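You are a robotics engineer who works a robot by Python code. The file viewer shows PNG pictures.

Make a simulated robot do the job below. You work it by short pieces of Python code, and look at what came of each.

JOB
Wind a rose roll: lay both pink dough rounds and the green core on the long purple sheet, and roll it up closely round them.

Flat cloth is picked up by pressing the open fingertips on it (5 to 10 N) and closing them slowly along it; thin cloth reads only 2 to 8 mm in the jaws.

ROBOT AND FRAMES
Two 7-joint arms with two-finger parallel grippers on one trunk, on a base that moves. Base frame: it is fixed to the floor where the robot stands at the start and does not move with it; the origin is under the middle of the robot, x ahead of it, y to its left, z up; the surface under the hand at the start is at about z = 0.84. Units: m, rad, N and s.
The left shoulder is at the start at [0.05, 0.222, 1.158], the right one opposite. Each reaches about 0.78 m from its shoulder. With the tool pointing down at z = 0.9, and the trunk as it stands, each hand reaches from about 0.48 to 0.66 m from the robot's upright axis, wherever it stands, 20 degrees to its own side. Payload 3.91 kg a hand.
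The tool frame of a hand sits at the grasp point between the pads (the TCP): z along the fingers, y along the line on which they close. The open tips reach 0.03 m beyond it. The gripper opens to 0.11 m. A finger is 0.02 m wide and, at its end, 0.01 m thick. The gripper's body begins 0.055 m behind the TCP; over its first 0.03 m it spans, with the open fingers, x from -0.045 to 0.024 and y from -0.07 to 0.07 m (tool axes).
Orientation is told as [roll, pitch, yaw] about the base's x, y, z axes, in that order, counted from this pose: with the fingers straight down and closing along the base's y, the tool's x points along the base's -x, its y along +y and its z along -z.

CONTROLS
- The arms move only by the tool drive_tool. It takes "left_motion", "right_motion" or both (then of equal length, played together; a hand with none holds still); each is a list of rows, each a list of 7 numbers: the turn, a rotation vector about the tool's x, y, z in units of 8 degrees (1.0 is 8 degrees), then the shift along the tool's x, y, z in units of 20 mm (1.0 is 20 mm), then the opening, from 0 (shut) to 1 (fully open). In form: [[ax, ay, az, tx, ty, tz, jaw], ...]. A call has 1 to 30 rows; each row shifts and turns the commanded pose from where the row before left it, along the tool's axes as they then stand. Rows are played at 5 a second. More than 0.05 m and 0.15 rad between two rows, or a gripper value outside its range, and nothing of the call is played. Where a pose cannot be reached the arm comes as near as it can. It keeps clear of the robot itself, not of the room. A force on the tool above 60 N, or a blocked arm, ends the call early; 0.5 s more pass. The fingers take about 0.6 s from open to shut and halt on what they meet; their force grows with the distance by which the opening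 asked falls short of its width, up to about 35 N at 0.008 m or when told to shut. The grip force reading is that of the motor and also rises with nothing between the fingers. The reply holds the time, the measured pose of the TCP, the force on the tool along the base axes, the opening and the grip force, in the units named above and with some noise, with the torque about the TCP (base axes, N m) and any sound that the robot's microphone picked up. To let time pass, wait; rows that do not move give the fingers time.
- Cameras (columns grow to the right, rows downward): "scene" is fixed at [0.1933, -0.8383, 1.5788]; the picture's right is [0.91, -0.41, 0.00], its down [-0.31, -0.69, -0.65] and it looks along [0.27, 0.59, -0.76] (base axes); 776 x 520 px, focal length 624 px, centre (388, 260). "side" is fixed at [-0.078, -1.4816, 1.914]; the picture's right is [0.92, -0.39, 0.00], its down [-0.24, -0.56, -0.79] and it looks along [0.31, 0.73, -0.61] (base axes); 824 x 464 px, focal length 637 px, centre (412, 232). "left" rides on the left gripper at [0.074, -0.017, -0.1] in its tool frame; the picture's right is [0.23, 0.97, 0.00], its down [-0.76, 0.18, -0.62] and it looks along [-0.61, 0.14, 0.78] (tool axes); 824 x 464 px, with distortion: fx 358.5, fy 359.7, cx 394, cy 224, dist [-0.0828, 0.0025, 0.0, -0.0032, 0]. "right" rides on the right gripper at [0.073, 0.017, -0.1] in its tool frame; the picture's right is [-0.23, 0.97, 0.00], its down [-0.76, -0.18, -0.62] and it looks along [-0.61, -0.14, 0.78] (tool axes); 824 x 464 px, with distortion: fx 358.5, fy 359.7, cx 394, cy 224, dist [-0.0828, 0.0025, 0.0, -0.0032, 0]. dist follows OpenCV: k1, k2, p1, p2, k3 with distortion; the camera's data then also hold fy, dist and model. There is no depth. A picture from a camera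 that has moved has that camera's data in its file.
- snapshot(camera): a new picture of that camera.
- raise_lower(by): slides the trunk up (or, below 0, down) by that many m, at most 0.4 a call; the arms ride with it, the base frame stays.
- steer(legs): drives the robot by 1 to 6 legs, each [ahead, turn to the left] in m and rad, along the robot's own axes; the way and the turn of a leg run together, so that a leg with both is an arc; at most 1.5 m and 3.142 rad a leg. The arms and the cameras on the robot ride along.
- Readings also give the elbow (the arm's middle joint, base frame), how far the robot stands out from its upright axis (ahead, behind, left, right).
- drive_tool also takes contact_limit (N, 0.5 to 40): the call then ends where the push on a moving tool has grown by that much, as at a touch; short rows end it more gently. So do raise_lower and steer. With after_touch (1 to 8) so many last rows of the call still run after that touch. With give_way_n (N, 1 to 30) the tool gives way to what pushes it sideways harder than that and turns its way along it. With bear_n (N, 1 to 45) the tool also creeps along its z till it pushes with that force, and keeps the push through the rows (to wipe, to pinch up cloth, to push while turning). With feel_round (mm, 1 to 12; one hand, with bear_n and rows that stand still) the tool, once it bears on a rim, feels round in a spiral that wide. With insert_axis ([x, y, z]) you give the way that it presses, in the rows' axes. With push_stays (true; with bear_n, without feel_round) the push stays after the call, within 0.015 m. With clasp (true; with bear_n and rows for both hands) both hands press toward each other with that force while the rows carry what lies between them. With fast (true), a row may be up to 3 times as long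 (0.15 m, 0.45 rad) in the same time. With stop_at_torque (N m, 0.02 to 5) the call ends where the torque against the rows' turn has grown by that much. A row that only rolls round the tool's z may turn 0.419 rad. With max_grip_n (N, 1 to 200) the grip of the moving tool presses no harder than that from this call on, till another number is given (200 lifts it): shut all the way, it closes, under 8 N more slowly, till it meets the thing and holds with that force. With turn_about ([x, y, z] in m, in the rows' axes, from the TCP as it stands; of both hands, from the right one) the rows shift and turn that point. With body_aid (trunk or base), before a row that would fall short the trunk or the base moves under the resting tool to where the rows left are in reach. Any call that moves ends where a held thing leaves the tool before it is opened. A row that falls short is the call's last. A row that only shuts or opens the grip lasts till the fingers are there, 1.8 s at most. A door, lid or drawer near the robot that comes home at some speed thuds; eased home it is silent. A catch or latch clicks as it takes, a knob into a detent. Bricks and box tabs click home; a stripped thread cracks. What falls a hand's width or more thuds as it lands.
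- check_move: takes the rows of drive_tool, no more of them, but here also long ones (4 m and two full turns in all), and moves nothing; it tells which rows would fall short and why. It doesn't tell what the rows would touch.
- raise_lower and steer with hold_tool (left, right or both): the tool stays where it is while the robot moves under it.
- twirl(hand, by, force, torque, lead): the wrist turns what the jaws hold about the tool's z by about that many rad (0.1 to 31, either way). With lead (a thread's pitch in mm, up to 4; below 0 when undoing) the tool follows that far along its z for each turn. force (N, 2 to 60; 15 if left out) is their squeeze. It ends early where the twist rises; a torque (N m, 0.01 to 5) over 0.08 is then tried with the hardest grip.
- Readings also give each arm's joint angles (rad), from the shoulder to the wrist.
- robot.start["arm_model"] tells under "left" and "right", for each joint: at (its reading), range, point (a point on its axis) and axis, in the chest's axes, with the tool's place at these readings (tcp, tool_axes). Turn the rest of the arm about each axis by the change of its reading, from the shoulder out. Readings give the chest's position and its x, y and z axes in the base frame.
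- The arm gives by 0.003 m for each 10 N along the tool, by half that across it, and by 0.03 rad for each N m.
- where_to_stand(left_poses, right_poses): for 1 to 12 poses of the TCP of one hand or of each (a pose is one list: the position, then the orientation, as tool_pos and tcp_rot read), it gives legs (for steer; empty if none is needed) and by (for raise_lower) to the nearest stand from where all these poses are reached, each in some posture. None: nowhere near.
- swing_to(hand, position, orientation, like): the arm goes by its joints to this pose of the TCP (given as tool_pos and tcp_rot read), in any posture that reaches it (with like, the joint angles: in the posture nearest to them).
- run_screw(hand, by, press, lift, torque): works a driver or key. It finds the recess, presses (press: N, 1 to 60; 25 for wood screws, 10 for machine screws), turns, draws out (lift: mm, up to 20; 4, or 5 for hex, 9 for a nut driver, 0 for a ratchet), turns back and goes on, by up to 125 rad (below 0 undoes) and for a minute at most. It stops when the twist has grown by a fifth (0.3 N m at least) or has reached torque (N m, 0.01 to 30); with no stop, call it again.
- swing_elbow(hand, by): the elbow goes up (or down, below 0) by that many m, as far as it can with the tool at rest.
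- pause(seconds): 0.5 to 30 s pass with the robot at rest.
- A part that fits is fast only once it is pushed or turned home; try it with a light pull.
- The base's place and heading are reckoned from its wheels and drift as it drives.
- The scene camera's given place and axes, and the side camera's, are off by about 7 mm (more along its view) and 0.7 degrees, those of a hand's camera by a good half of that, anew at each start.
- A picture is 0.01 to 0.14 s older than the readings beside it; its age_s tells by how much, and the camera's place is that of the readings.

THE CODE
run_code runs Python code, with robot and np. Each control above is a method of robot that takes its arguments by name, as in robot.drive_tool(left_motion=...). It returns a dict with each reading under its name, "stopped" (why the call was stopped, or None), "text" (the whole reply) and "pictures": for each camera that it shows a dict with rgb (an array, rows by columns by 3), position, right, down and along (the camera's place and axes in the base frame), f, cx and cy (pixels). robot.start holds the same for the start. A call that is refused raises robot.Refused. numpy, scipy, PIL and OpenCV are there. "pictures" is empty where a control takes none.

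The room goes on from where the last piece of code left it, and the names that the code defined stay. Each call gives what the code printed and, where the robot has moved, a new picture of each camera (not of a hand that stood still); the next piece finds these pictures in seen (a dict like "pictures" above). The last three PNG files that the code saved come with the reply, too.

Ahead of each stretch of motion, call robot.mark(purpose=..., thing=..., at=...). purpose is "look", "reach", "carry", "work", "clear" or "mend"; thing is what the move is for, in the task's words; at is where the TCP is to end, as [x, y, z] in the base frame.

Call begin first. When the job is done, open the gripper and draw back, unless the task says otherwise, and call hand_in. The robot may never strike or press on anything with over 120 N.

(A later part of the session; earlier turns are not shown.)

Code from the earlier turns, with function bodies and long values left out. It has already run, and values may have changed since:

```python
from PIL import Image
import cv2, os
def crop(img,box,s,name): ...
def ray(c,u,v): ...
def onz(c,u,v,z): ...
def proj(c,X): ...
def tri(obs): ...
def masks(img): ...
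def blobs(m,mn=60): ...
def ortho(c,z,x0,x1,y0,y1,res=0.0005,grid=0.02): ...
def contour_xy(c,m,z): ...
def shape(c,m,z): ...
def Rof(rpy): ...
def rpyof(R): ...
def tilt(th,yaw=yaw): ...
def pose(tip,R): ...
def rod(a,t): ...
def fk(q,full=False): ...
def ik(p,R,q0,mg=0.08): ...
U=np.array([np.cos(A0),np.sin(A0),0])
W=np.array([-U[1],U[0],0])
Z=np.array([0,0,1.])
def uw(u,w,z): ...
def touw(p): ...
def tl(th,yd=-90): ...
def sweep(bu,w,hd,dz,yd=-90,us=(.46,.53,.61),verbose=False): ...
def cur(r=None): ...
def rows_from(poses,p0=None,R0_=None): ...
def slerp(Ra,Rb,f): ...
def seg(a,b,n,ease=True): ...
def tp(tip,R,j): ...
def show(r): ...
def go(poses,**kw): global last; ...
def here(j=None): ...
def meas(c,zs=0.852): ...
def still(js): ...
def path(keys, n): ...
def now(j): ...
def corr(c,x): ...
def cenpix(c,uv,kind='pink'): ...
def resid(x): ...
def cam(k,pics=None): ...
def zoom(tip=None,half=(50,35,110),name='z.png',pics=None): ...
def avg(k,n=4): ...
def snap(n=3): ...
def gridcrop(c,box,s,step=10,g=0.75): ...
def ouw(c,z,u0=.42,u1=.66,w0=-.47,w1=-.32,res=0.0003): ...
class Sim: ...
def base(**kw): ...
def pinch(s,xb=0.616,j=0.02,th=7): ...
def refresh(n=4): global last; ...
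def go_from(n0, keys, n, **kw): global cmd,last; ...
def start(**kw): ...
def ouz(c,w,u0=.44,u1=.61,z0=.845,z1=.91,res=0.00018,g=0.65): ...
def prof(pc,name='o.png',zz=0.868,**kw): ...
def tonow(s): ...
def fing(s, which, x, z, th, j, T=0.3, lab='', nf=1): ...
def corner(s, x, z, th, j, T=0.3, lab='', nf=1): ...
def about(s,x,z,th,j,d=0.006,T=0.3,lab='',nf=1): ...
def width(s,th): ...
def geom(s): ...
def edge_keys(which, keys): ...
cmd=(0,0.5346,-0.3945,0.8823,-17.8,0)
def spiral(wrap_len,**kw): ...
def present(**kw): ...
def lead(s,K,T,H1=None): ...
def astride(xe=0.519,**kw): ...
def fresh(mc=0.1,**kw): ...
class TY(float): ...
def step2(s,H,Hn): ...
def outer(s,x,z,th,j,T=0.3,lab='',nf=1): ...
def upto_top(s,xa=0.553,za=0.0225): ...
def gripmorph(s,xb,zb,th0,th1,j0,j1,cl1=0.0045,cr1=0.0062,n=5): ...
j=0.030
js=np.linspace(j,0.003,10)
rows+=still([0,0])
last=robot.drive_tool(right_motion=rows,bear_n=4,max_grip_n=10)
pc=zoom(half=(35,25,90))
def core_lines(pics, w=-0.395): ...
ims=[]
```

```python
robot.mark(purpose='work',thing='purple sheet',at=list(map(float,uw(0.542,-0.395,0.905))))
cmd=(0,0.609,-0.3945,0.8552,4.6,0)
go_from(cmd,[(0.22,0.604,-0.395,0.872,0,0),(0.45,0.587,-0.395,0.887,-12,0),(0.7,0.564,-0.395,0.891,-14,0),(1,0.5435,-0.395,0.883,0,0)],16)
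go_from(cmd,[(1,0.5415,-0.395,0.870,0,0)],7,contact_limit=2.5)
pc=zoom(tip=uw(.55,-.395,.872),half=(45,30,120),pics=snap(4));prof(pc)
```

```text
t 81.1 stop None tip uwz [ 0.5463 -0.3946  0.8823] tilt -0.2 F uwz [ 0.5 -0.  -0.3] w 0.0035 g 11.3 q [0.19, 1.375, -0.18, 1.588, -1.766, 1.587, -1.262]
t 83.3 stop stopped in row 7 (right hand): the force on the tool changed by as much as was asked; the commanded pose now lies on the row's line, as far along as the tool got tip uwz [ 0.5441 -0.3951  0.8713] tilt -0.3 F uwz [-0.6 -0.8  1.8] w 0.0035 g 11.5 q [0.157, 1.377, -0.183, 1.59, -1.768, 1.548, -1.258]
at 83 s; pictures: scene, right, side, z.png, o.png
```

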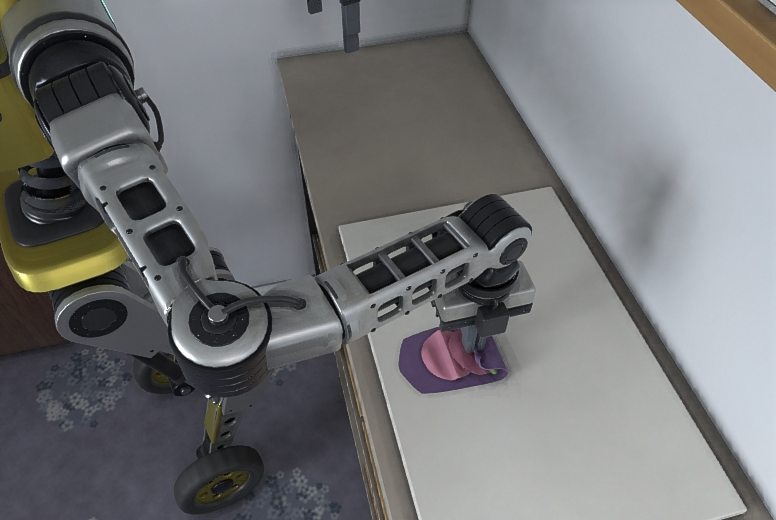

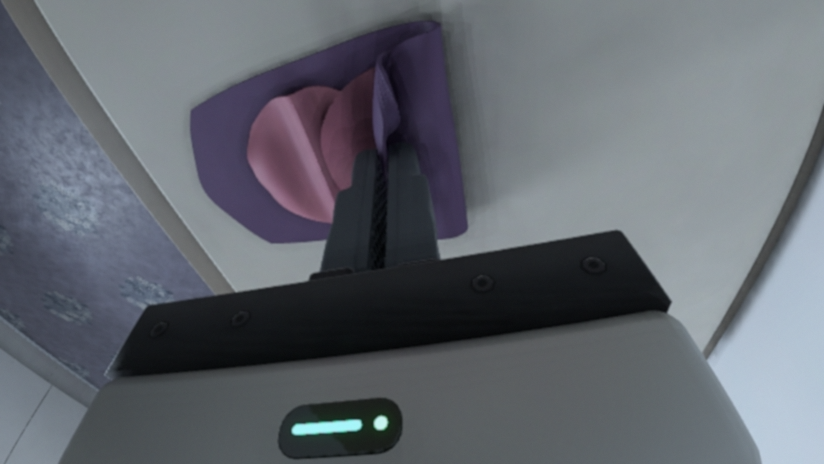

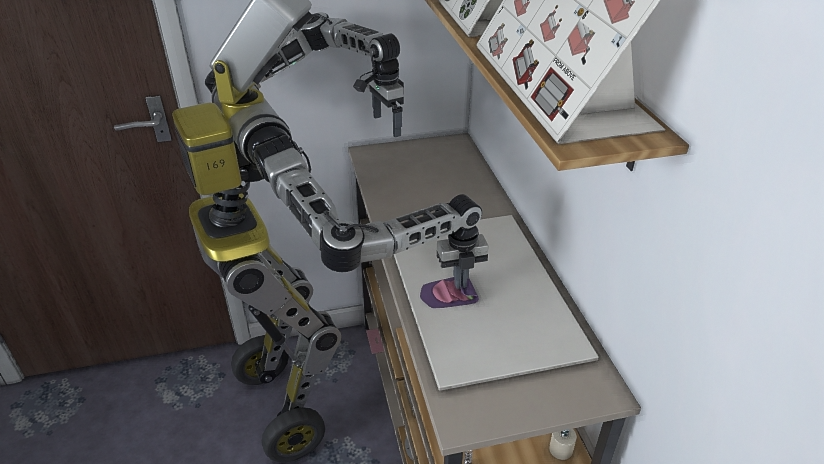

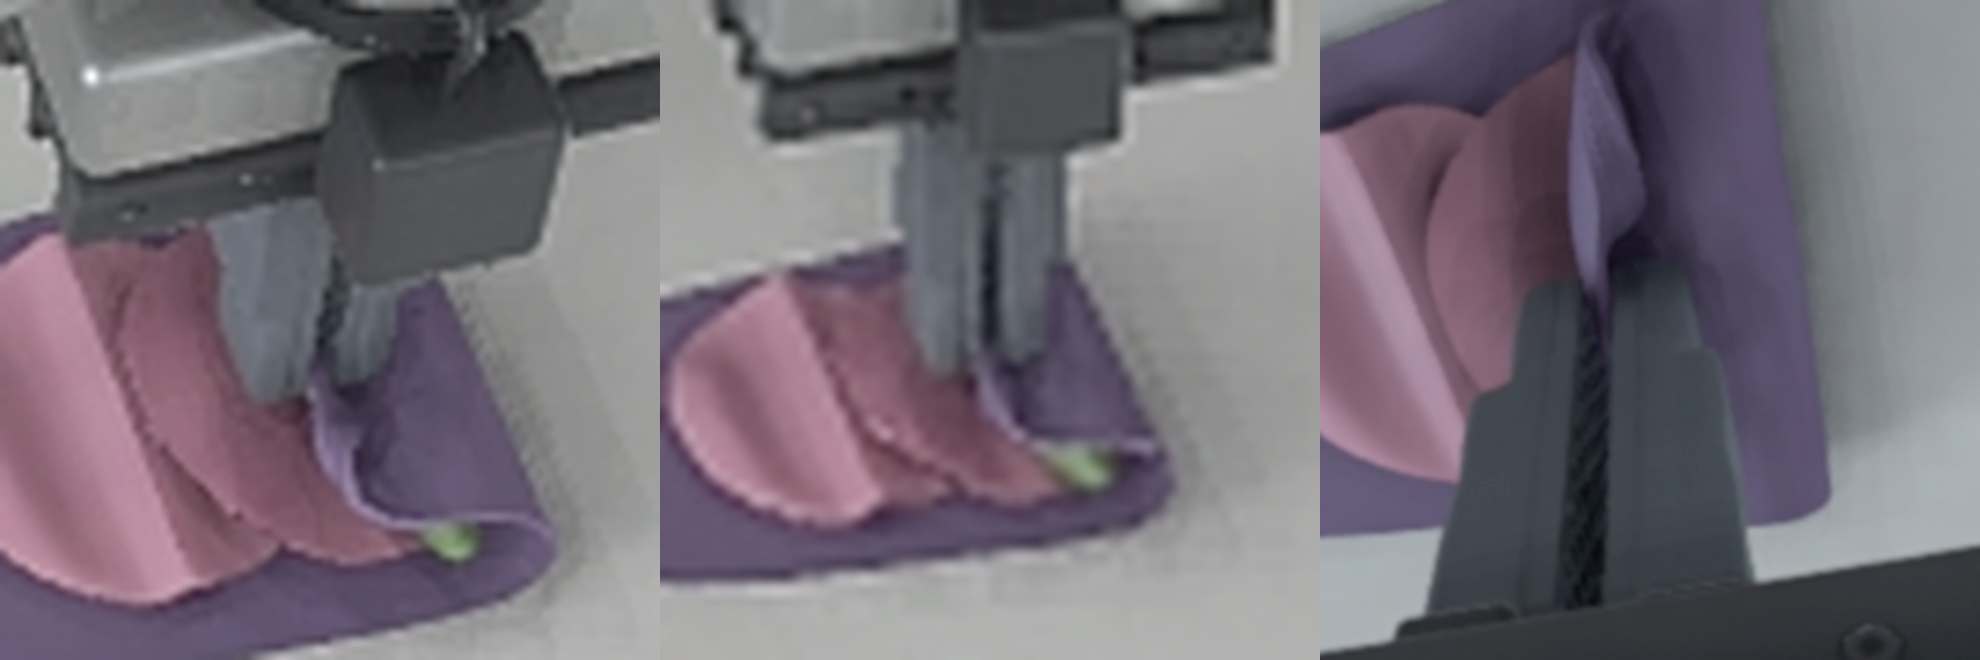

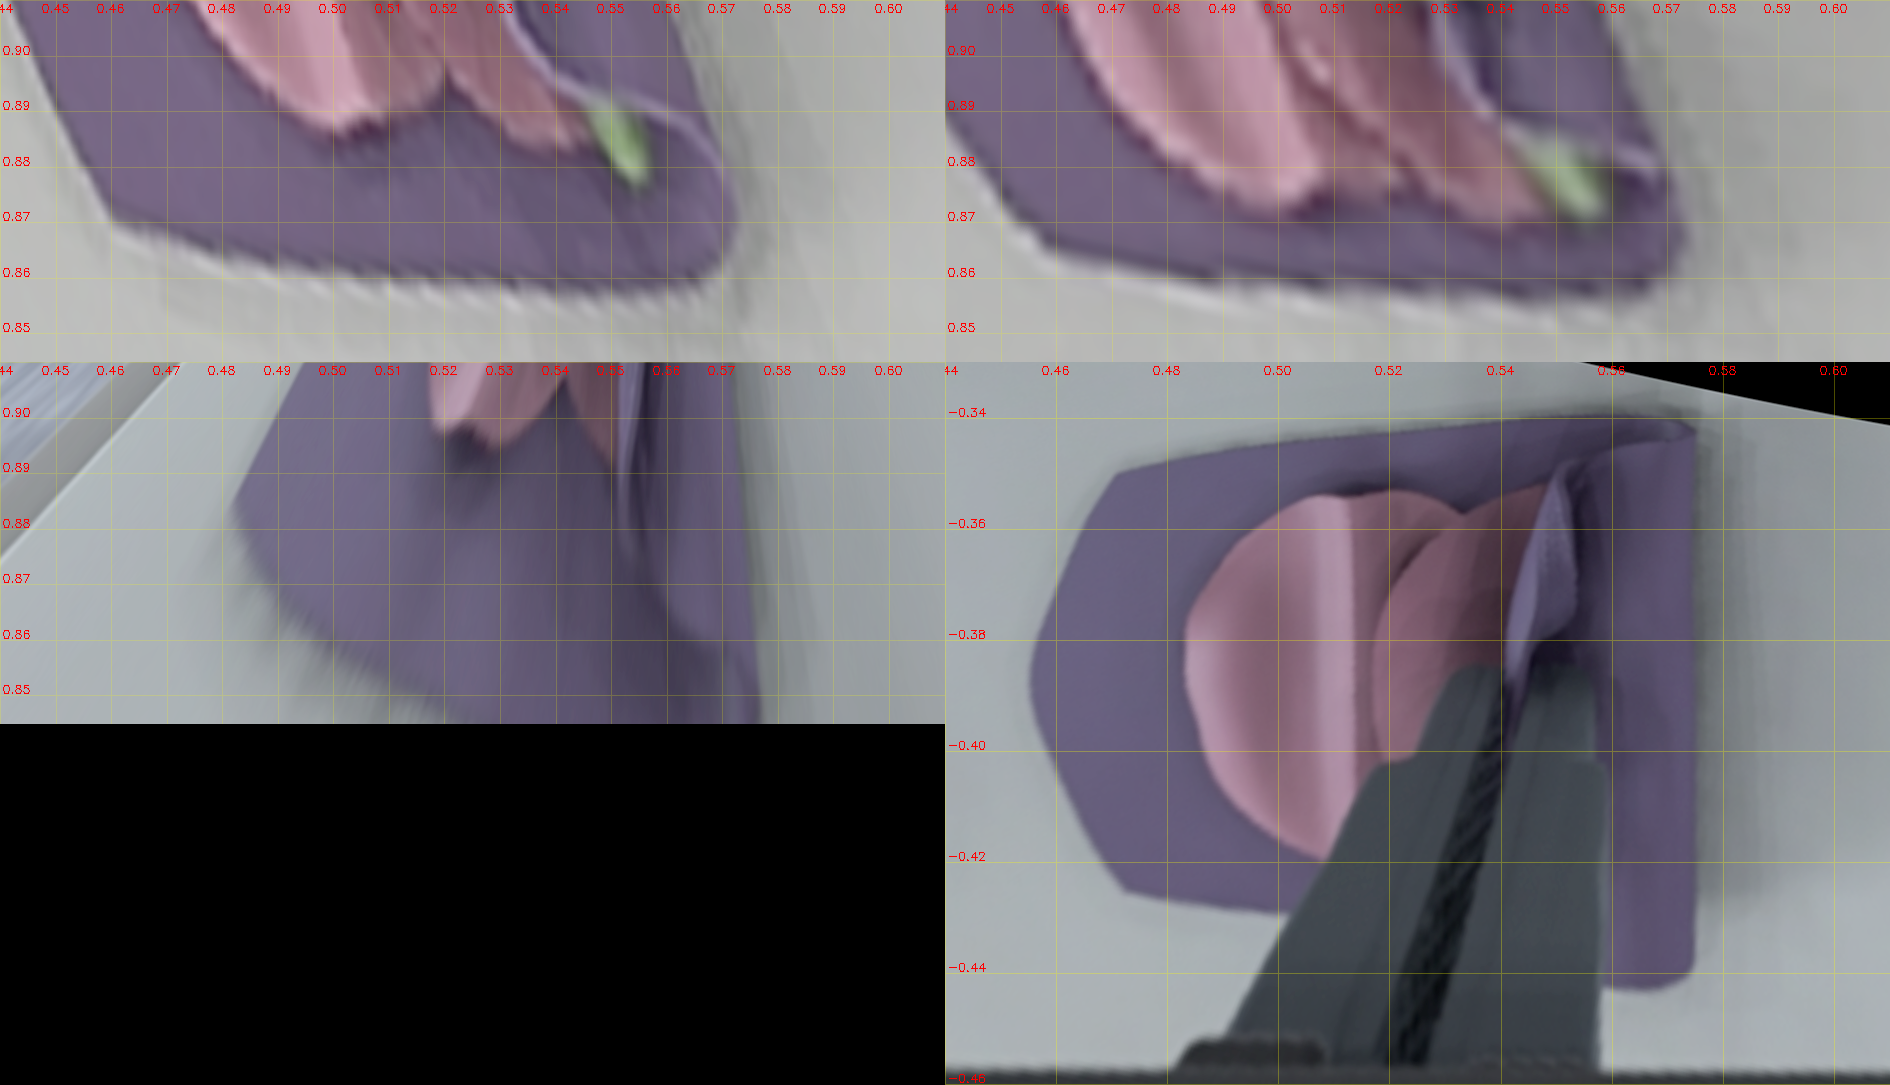

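```python
WC=-0.395
def off(which,th,j,d=0):
    a=np.radians(th);ey=np.array([np.cos(a),-np.sin(a)]);up=np.array([np.sin(a),np.cos(a)])
    return {'a':j/2*ey,'A':(j/2+0.009)*ey,'b':-j/2*ey,'B':-(j/2+0.009)*ey,'m':d*up}[which]
def state(j=None):
    n=now(last['right_width'] if j is None else j);return [n[1],n[3],n[4],n[5],n[2]]
def where(st=None):
    st=st or state();print({w:(np.array(st[:2])+off(w,st[2],st[3])).round(4).tolist() for w in 'BbaA'},'tilt',round(st[2],1),'j',st[3])
def gait(steps,st=None,dry=False,**kw):
    # steps: (pivot, u, z, tilt, opening, rows[, depth]); None keeps the value
    global last,cst
    st=list(st or state());p0,R0_,_=tp(uw(st[0],st[4],st[1]),tl(st[2]),0);ps=[];w0=st[4];N=sum(s_[5] for s_ in steps);k=0
    for sp in steps:
        w,u,z,th,j,n=sp[:6];d=sp[6] if len(sp)>6 else 0
        a=np.r_[np.array(st[:2])+off(w,st[2],st[3],d),st[2],st[3]];b=np.array([q if q is not None else p for p,q in zip(a,(u,z,th,j))])
        for i in range(1,n+1):
            k+=1;v=a+(b-a)*i/n;c=v[:2]-off(w,v[2],v[3],d);ww=w0+(WC-w0)*k/N;ps.append(tp(uw(c[0],ww,c[1]),tl(v[2]),v[3]))
        st=[c[0],c[1],v[2],v[3],ww]
    rows=rows_from(ps,p0,R0_)
    if dry: print(robot.check_move(right_motion=rows)['text']);return
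    last=robot.drive_tool(right_motion=rows,**kw);show(last);cst=st;where()
where()
gait([('A',None,0.8698,2,0.008,3),('A',None,None,10,0.031,7)],max_grip_n=5)
pc=zoom(tip=uw(.545,-.395,.872),half=(45,30,120),pics=snap(4));prof(pc)
```

```text
{'B': [0.5333, 0.8712], 'b': [0.5423, 0.8713], 'a': [0.5458, 0.8713], 'A': [0.5548, 0.8714]} tilt -0.3 j 0.0035
t 85.5 stop None tip uwz [ 0.5303 -0.3958  0.8743] tilt 9.7 F uwz [-0.5  0.9  1.4] w 0.0305 g 0.1 q [0.391, 1.262, -0.304, 1.47, -1.826, 1.806, -1.311]
{'B': [0.5064, 0.8784], 'b': [0.5152, 0.8769], 'a': [0.5453, 0.8718], 'A': [0.5542, 0.8702]} tilt 9.7 j 0.0305
at 86 s; pictures: scene, right, side, z.png, o.png
```

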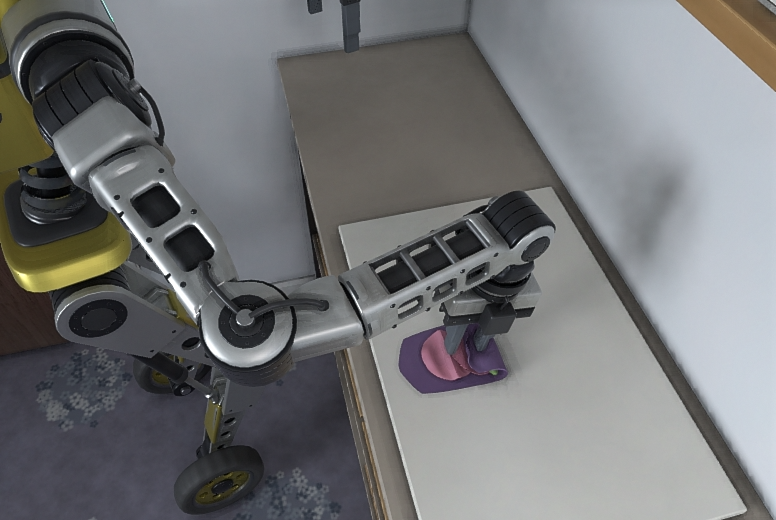

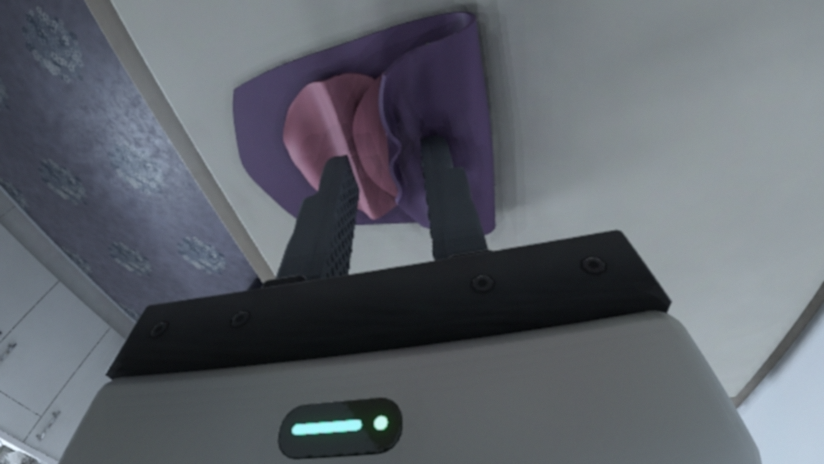

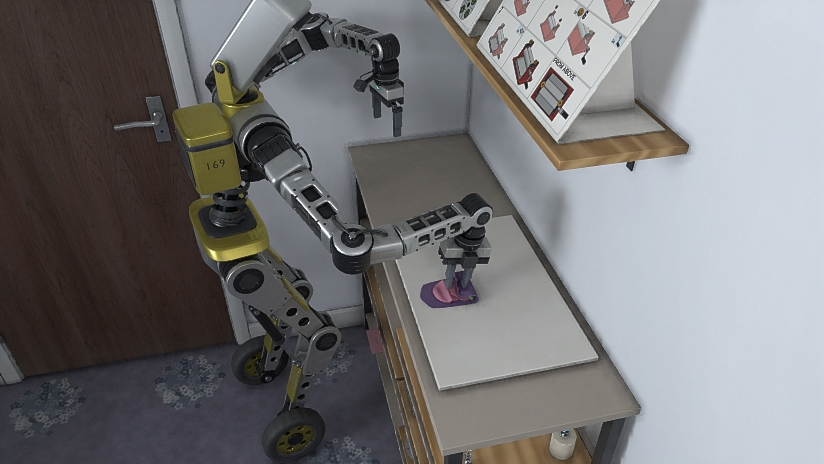

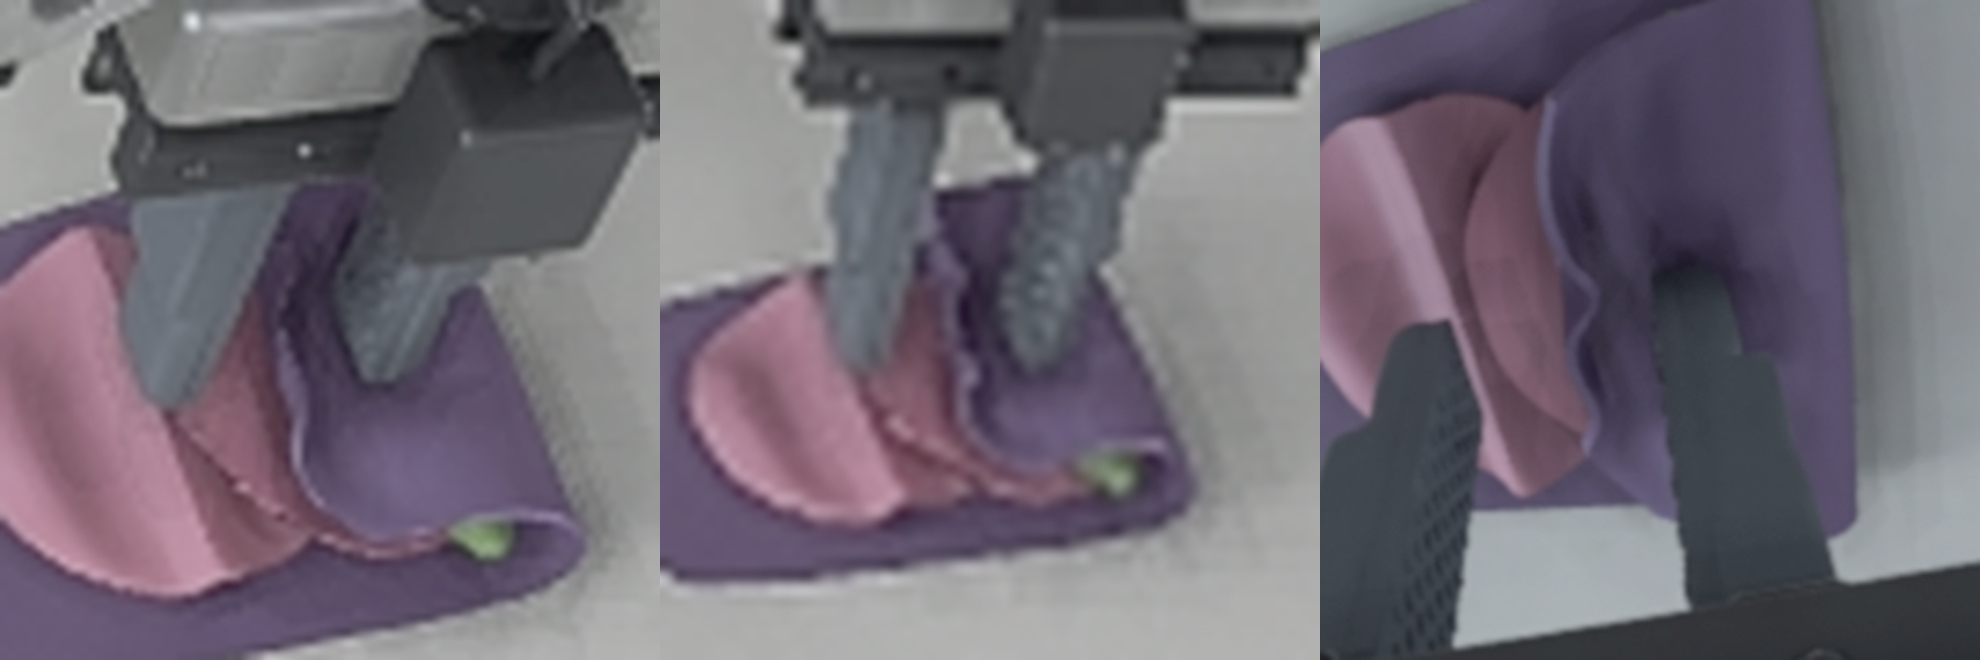

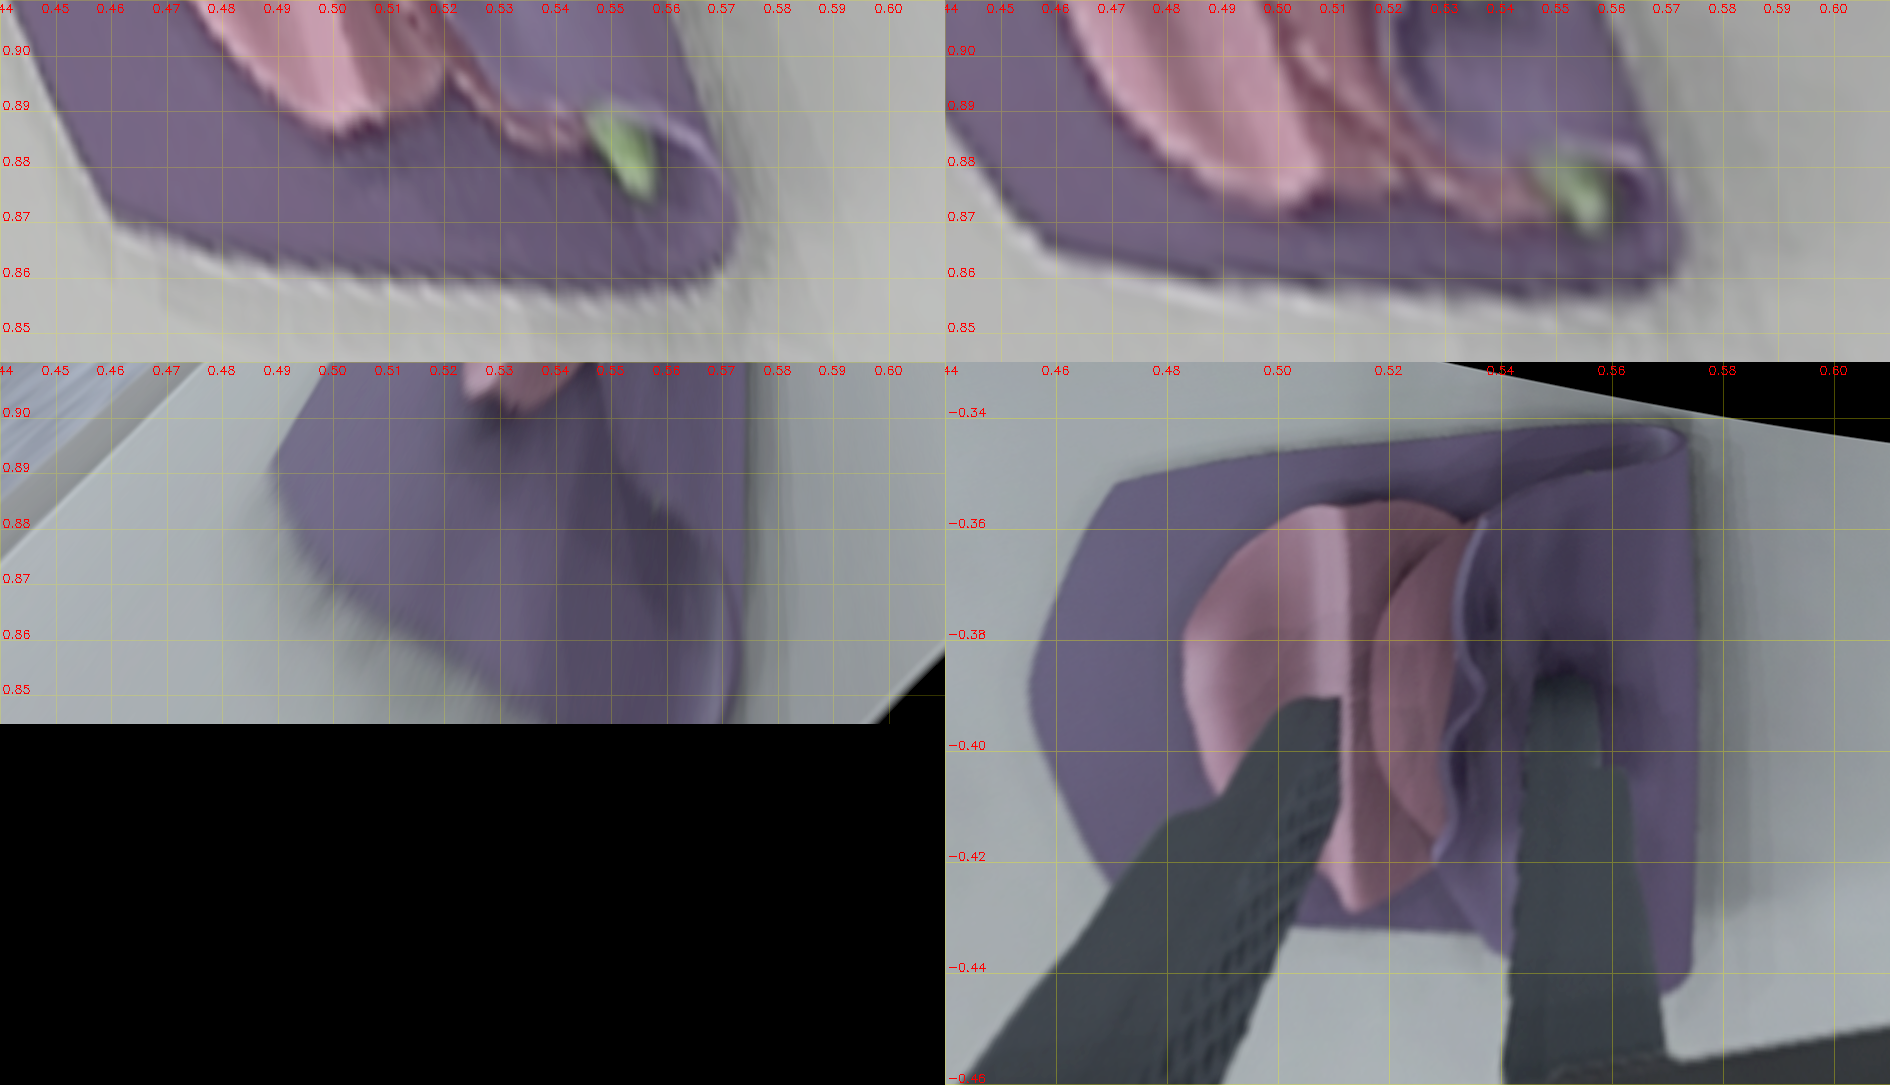

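```python
def epi(pc,pts,zs=np.arange(0.86,0.891,0.005),boxes={'scene':(440,315,515,390),'side':(438,268,488,318)}):
    ims=[]
    for k,b in boxes.items():
        s_=900/(b[2]-b[0]);a=gridcrop(pc[k],b,s_,10,0.6)
        for uv in pts:
            for z in zs:
                X=onz(cam('right',pc),*uv,z);p=proj(cam(k,pc),X);q=(int((p[0]-b[0]+.5)*s_),int((p[1]-b[1]+.5)*s_));cv2.circle(a,q,2,(0,255,255),-1);cv2.putText(a,f'{z*1000-800:.0f}',(q[0]+4,q[1]+4),0,0.4,(255,255,0),1)
        ims.append(a[:899,:899])
    Image.fromarray(np.hstack(ims)).save('c2.png')
    for uv in pts: print(uv,[touw(onz(cam('right',pc),*uv,z)).round(4).tolist() for z in (0.865,0.875,0.885)])
Image.fromarray(gridcrop(pc['right'],(330,40,510,240),5,10,0.55)).save('c1.png')
epi(pc,[(400,148),(392,163),(401,192)])
```

```text
(400, 148) [[0.5356, -0.3918, 0.865], [0.5384, -0.3866, 0.875], [0.5411, -0.3815, 0.885]]
(392, 163) [[0.5302, -0.399, 0.865], [0.5333, -0.3933, 0.875], [0.5365, -0.3876, 0.885]]
(401, 192) [[0.5308, -0.4156, 0.865], [0.5339, -0.4087, 0.875], [0.537, -0.4018, 0.885]]
at 86 s; pictures: c1.png, c2.png
```

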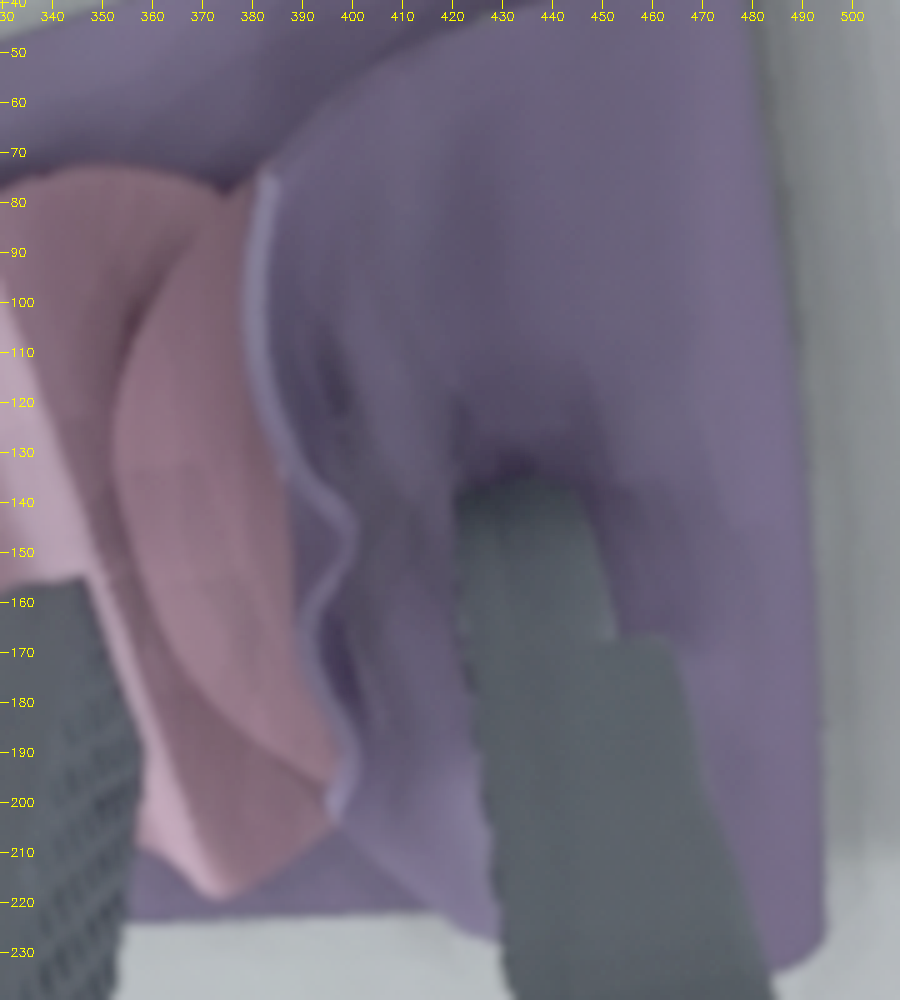

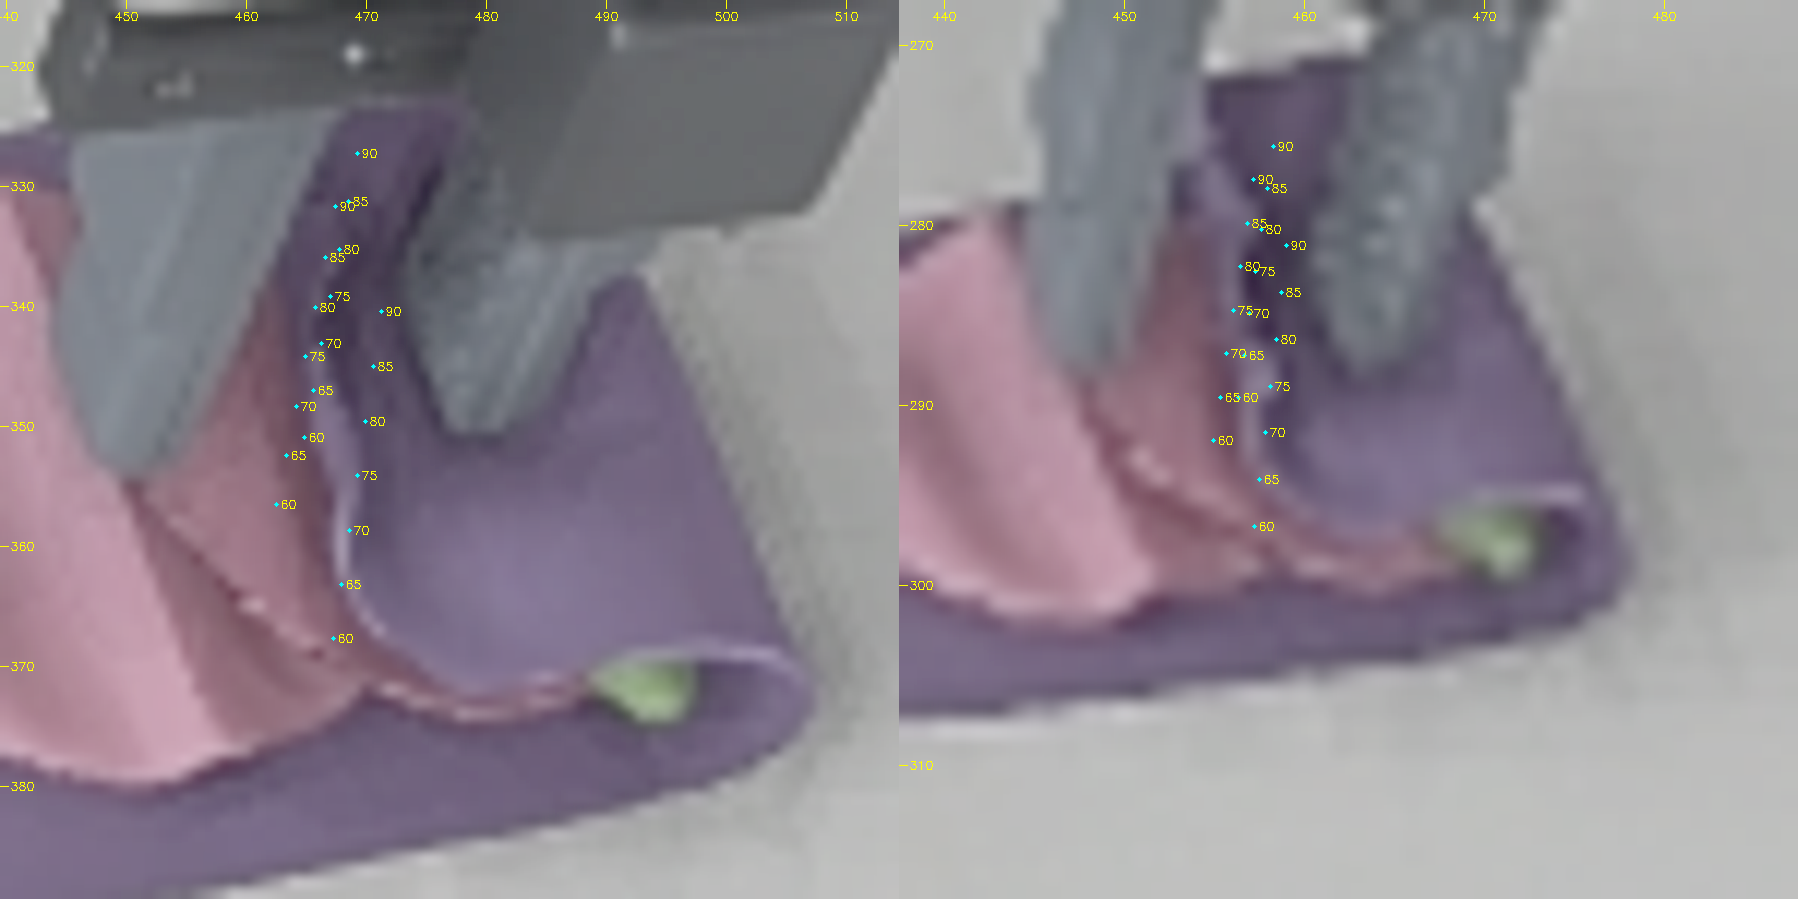

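```python
steps=[('A',0.5537,0.8695,31,0.029,6),('A',None,None,32,0.003,7)]
gait(steps,dry=True)
steps2=[('A',0.5537,0.8695,26,0.029,6),('A',None,None,27,0.003,7)]
gait(steps2,dry=True)
```

```text
every row is in reach
every row is in reach
at 86 s; pictures: scene, side
```

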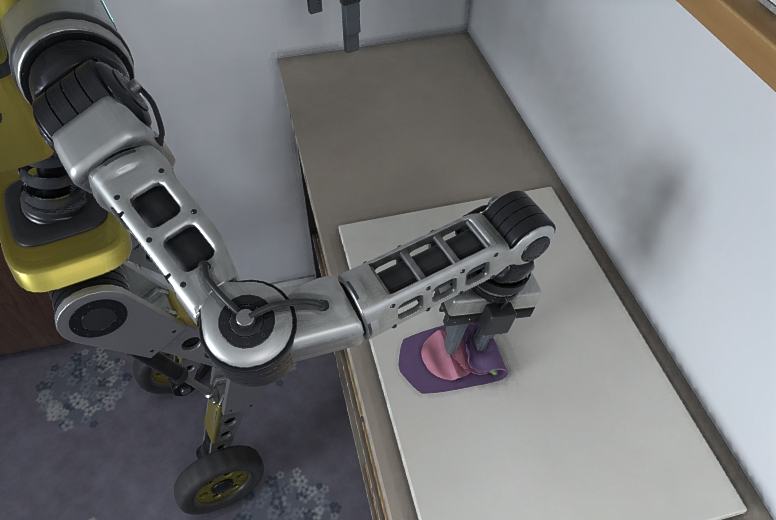

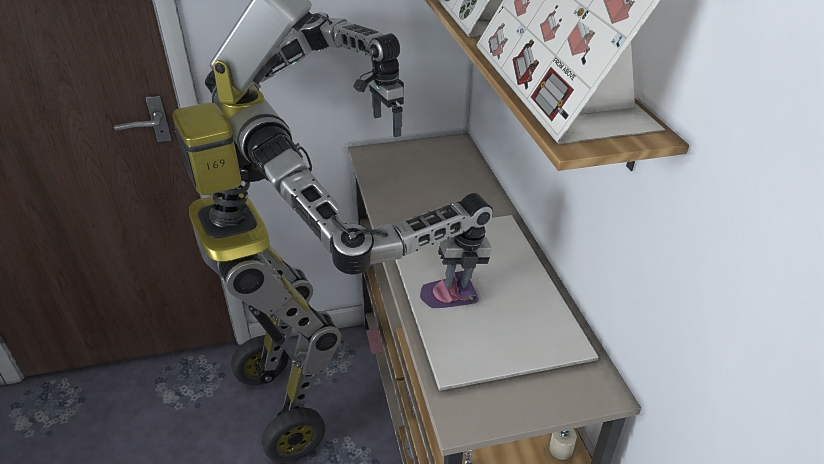

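```python
gait([('A',0.5537,0.8692,29,0.028,8),('A',None,None,30,0.003,7)])
pc=zoom(tip=uw(.545,-.395,.872),half=(40,28,100),pics=snap(4));prof(pc)
```

```text
t 89.2 stop None tip uwz [ 0.545  -0.3941  0.8728] tilt 30.4 F uwz [-1.9 -0.6  2.6] w 0.0015 g 0.1 q [1.124, 1.051, -1.131, 0.895, -1.737, 2.004, -1.501]
{'B': [0.5366, 0.8778], 'b': [0.5443, 0.8732], 'a': [0.5456, 0.8725], 'A': [0.5534, 0.8679]} tilt 30.4 j 0.0015
at 89 s; pictures: scene, right, side, z.png, o.png
```

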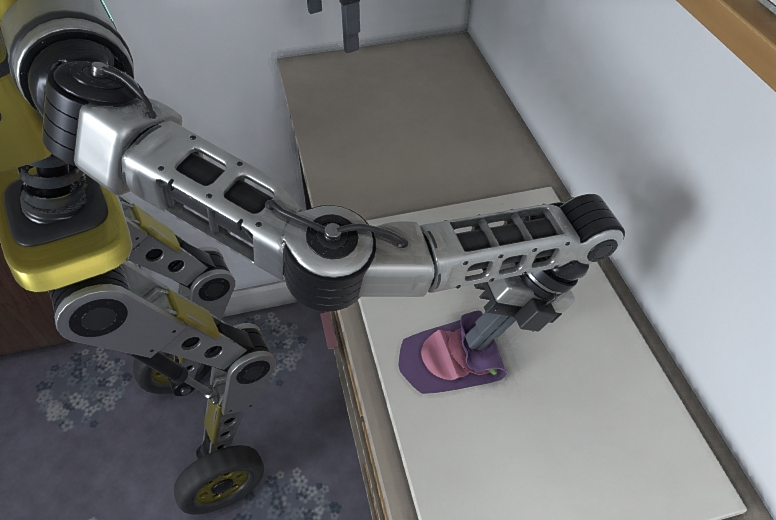

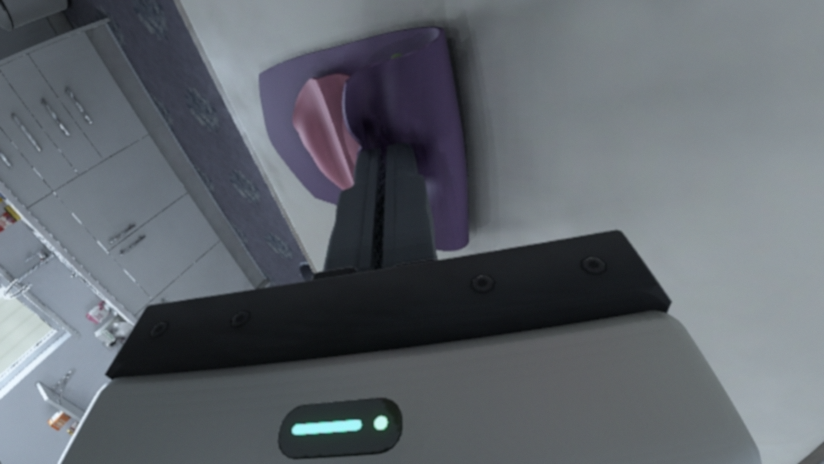

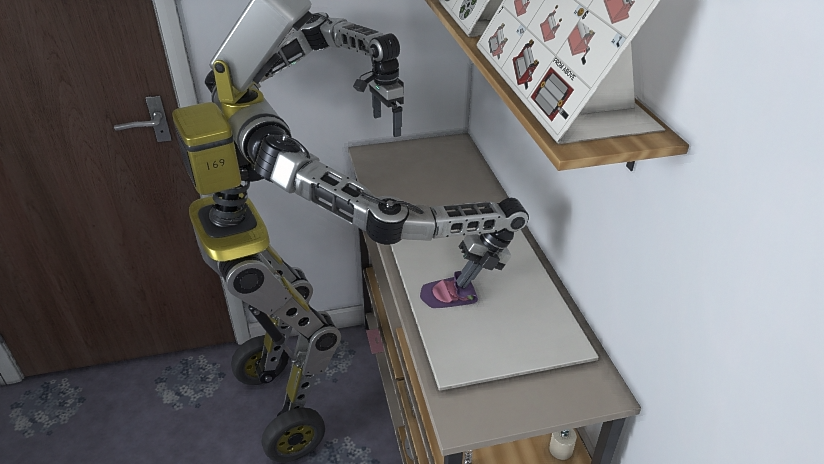

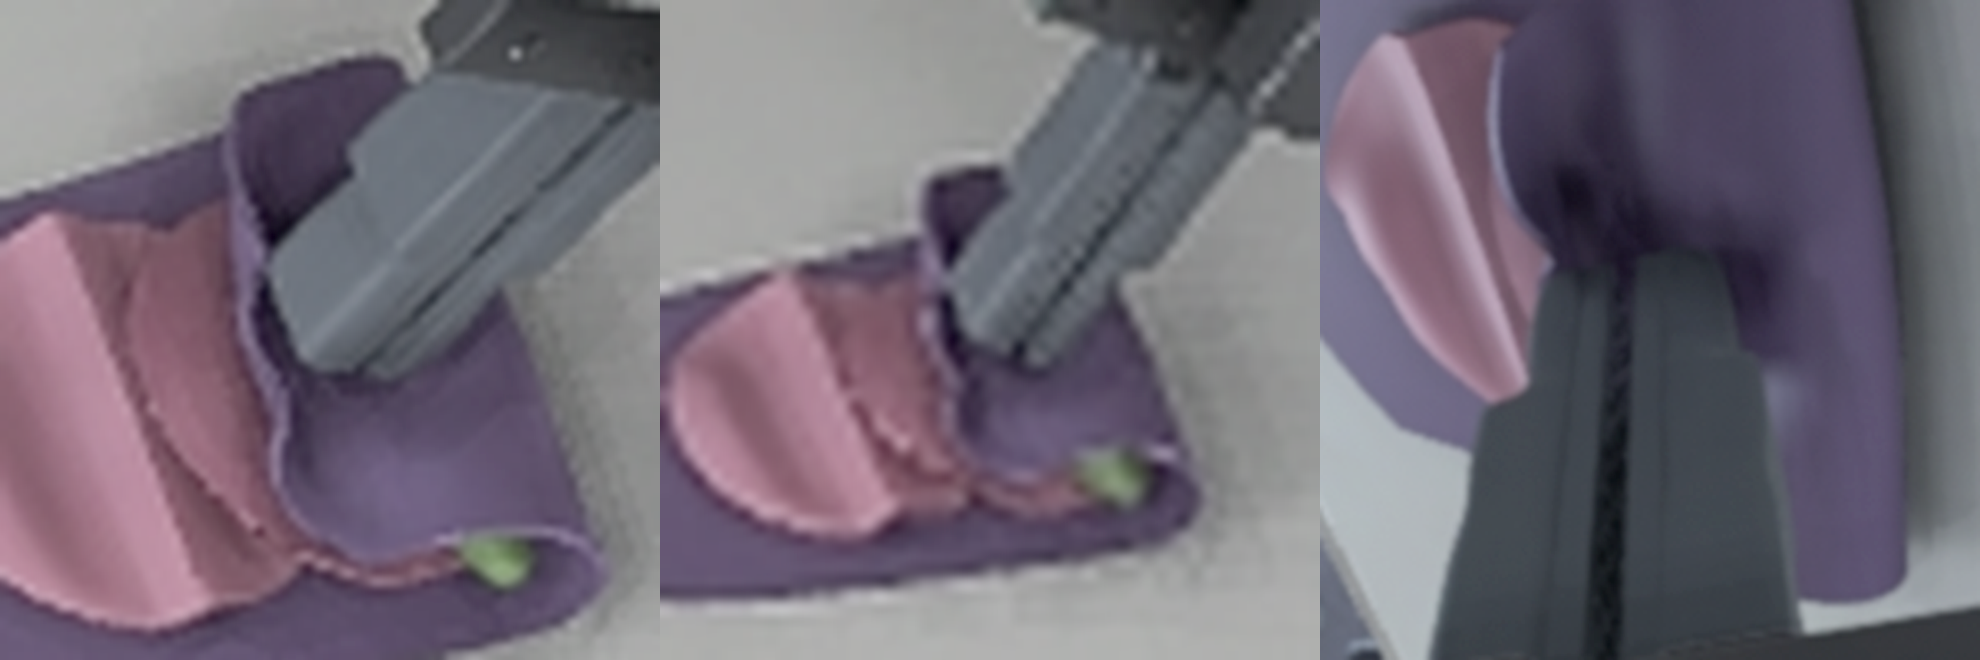

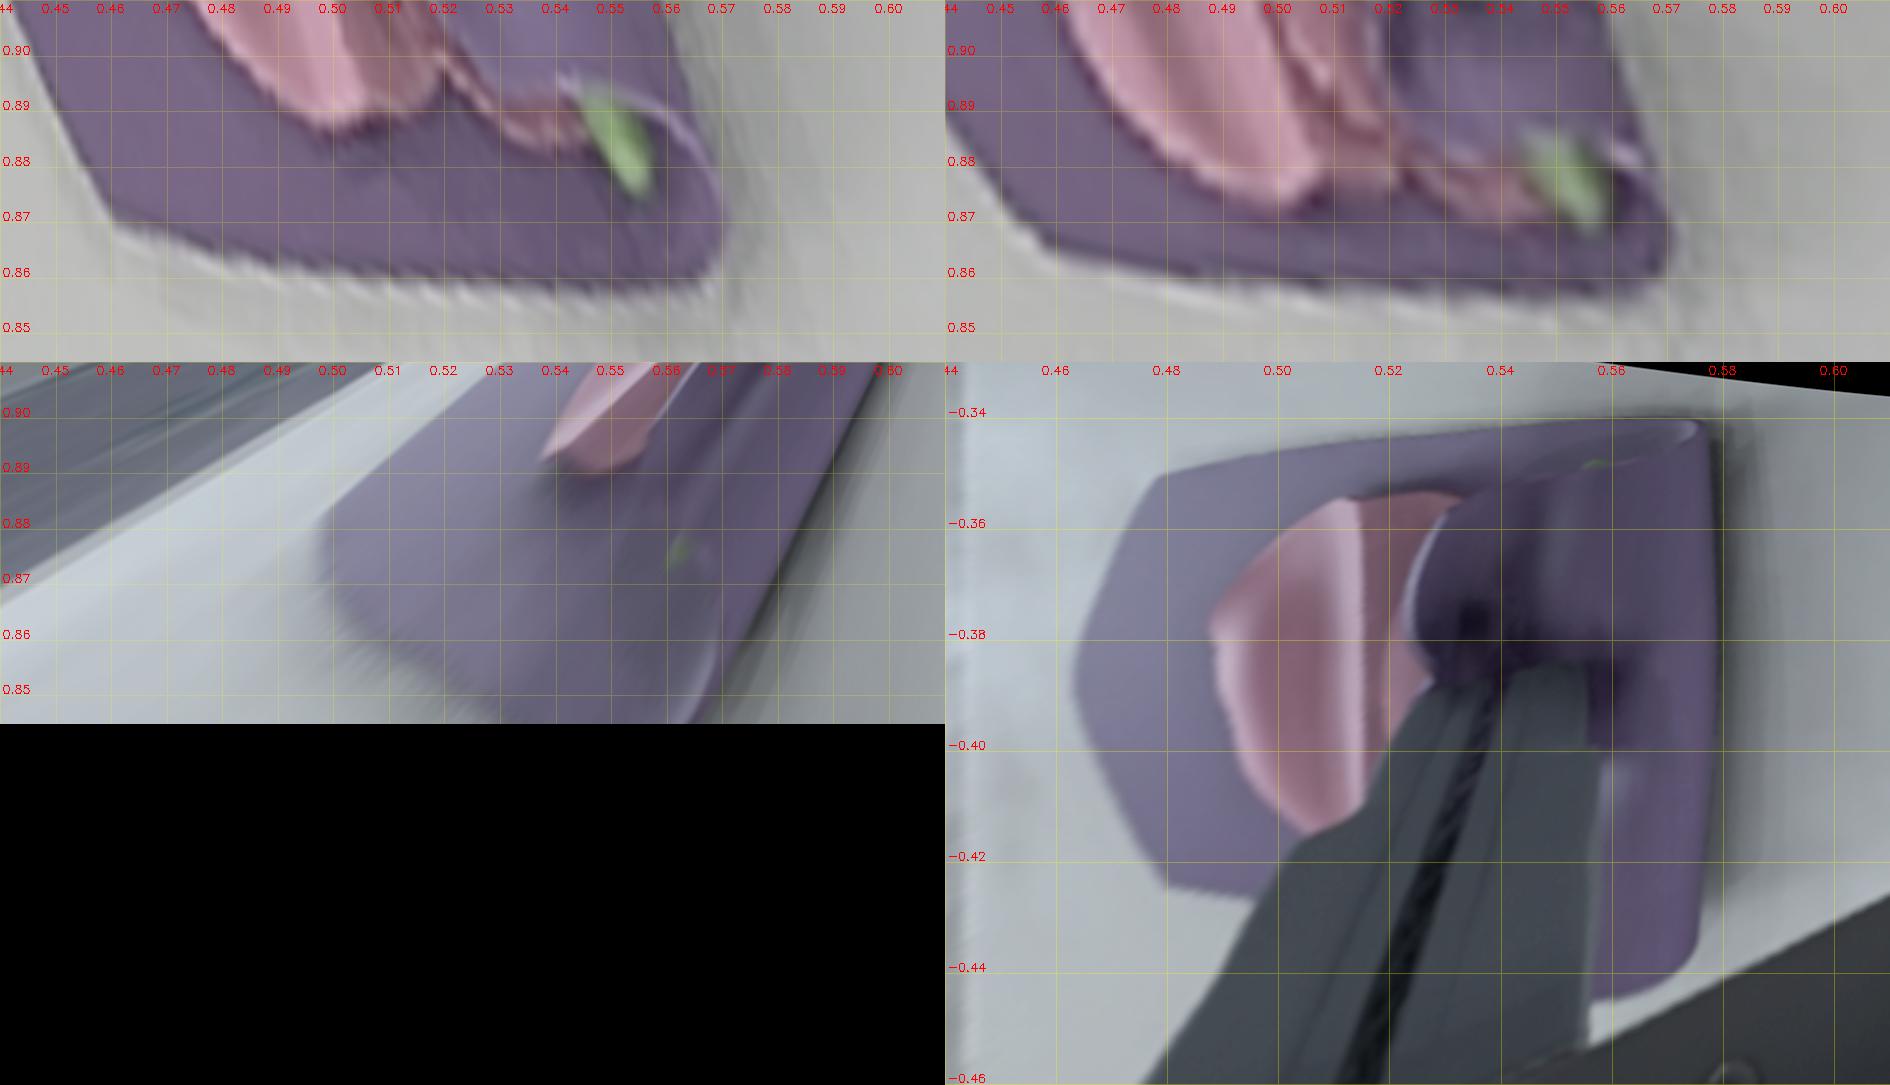

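```python
gait([('A',0.5535,0.8692,0,0.004,8),('a',0.5438,0.8688,-26,0.004,7)])
pc=zoom(tip=uw(.545,-.395,.872),half=(40,28,100),pics=snap(4));prof(pc)
```

```text
t 92.7 stop None tip uwz [ 0.5419 -0.3948  0.8681] tilt -25.8 F uwz [ 0.2  0.2 -0.7] w 0.0038 g 0.0 q [0.761, 1.806, -1.229, 1.939, -1.855, 0.695, -0.967]
{'B': [0.5321, 0.8633], 'b': [0.5402, 0.8673], 'a': [0.5437, 0.8689], 'A': [0.5518, 0.8729]} tilt -25.8 j 0.0038
at 93 s; pictures: scene, right, side, z.png, o.png
```

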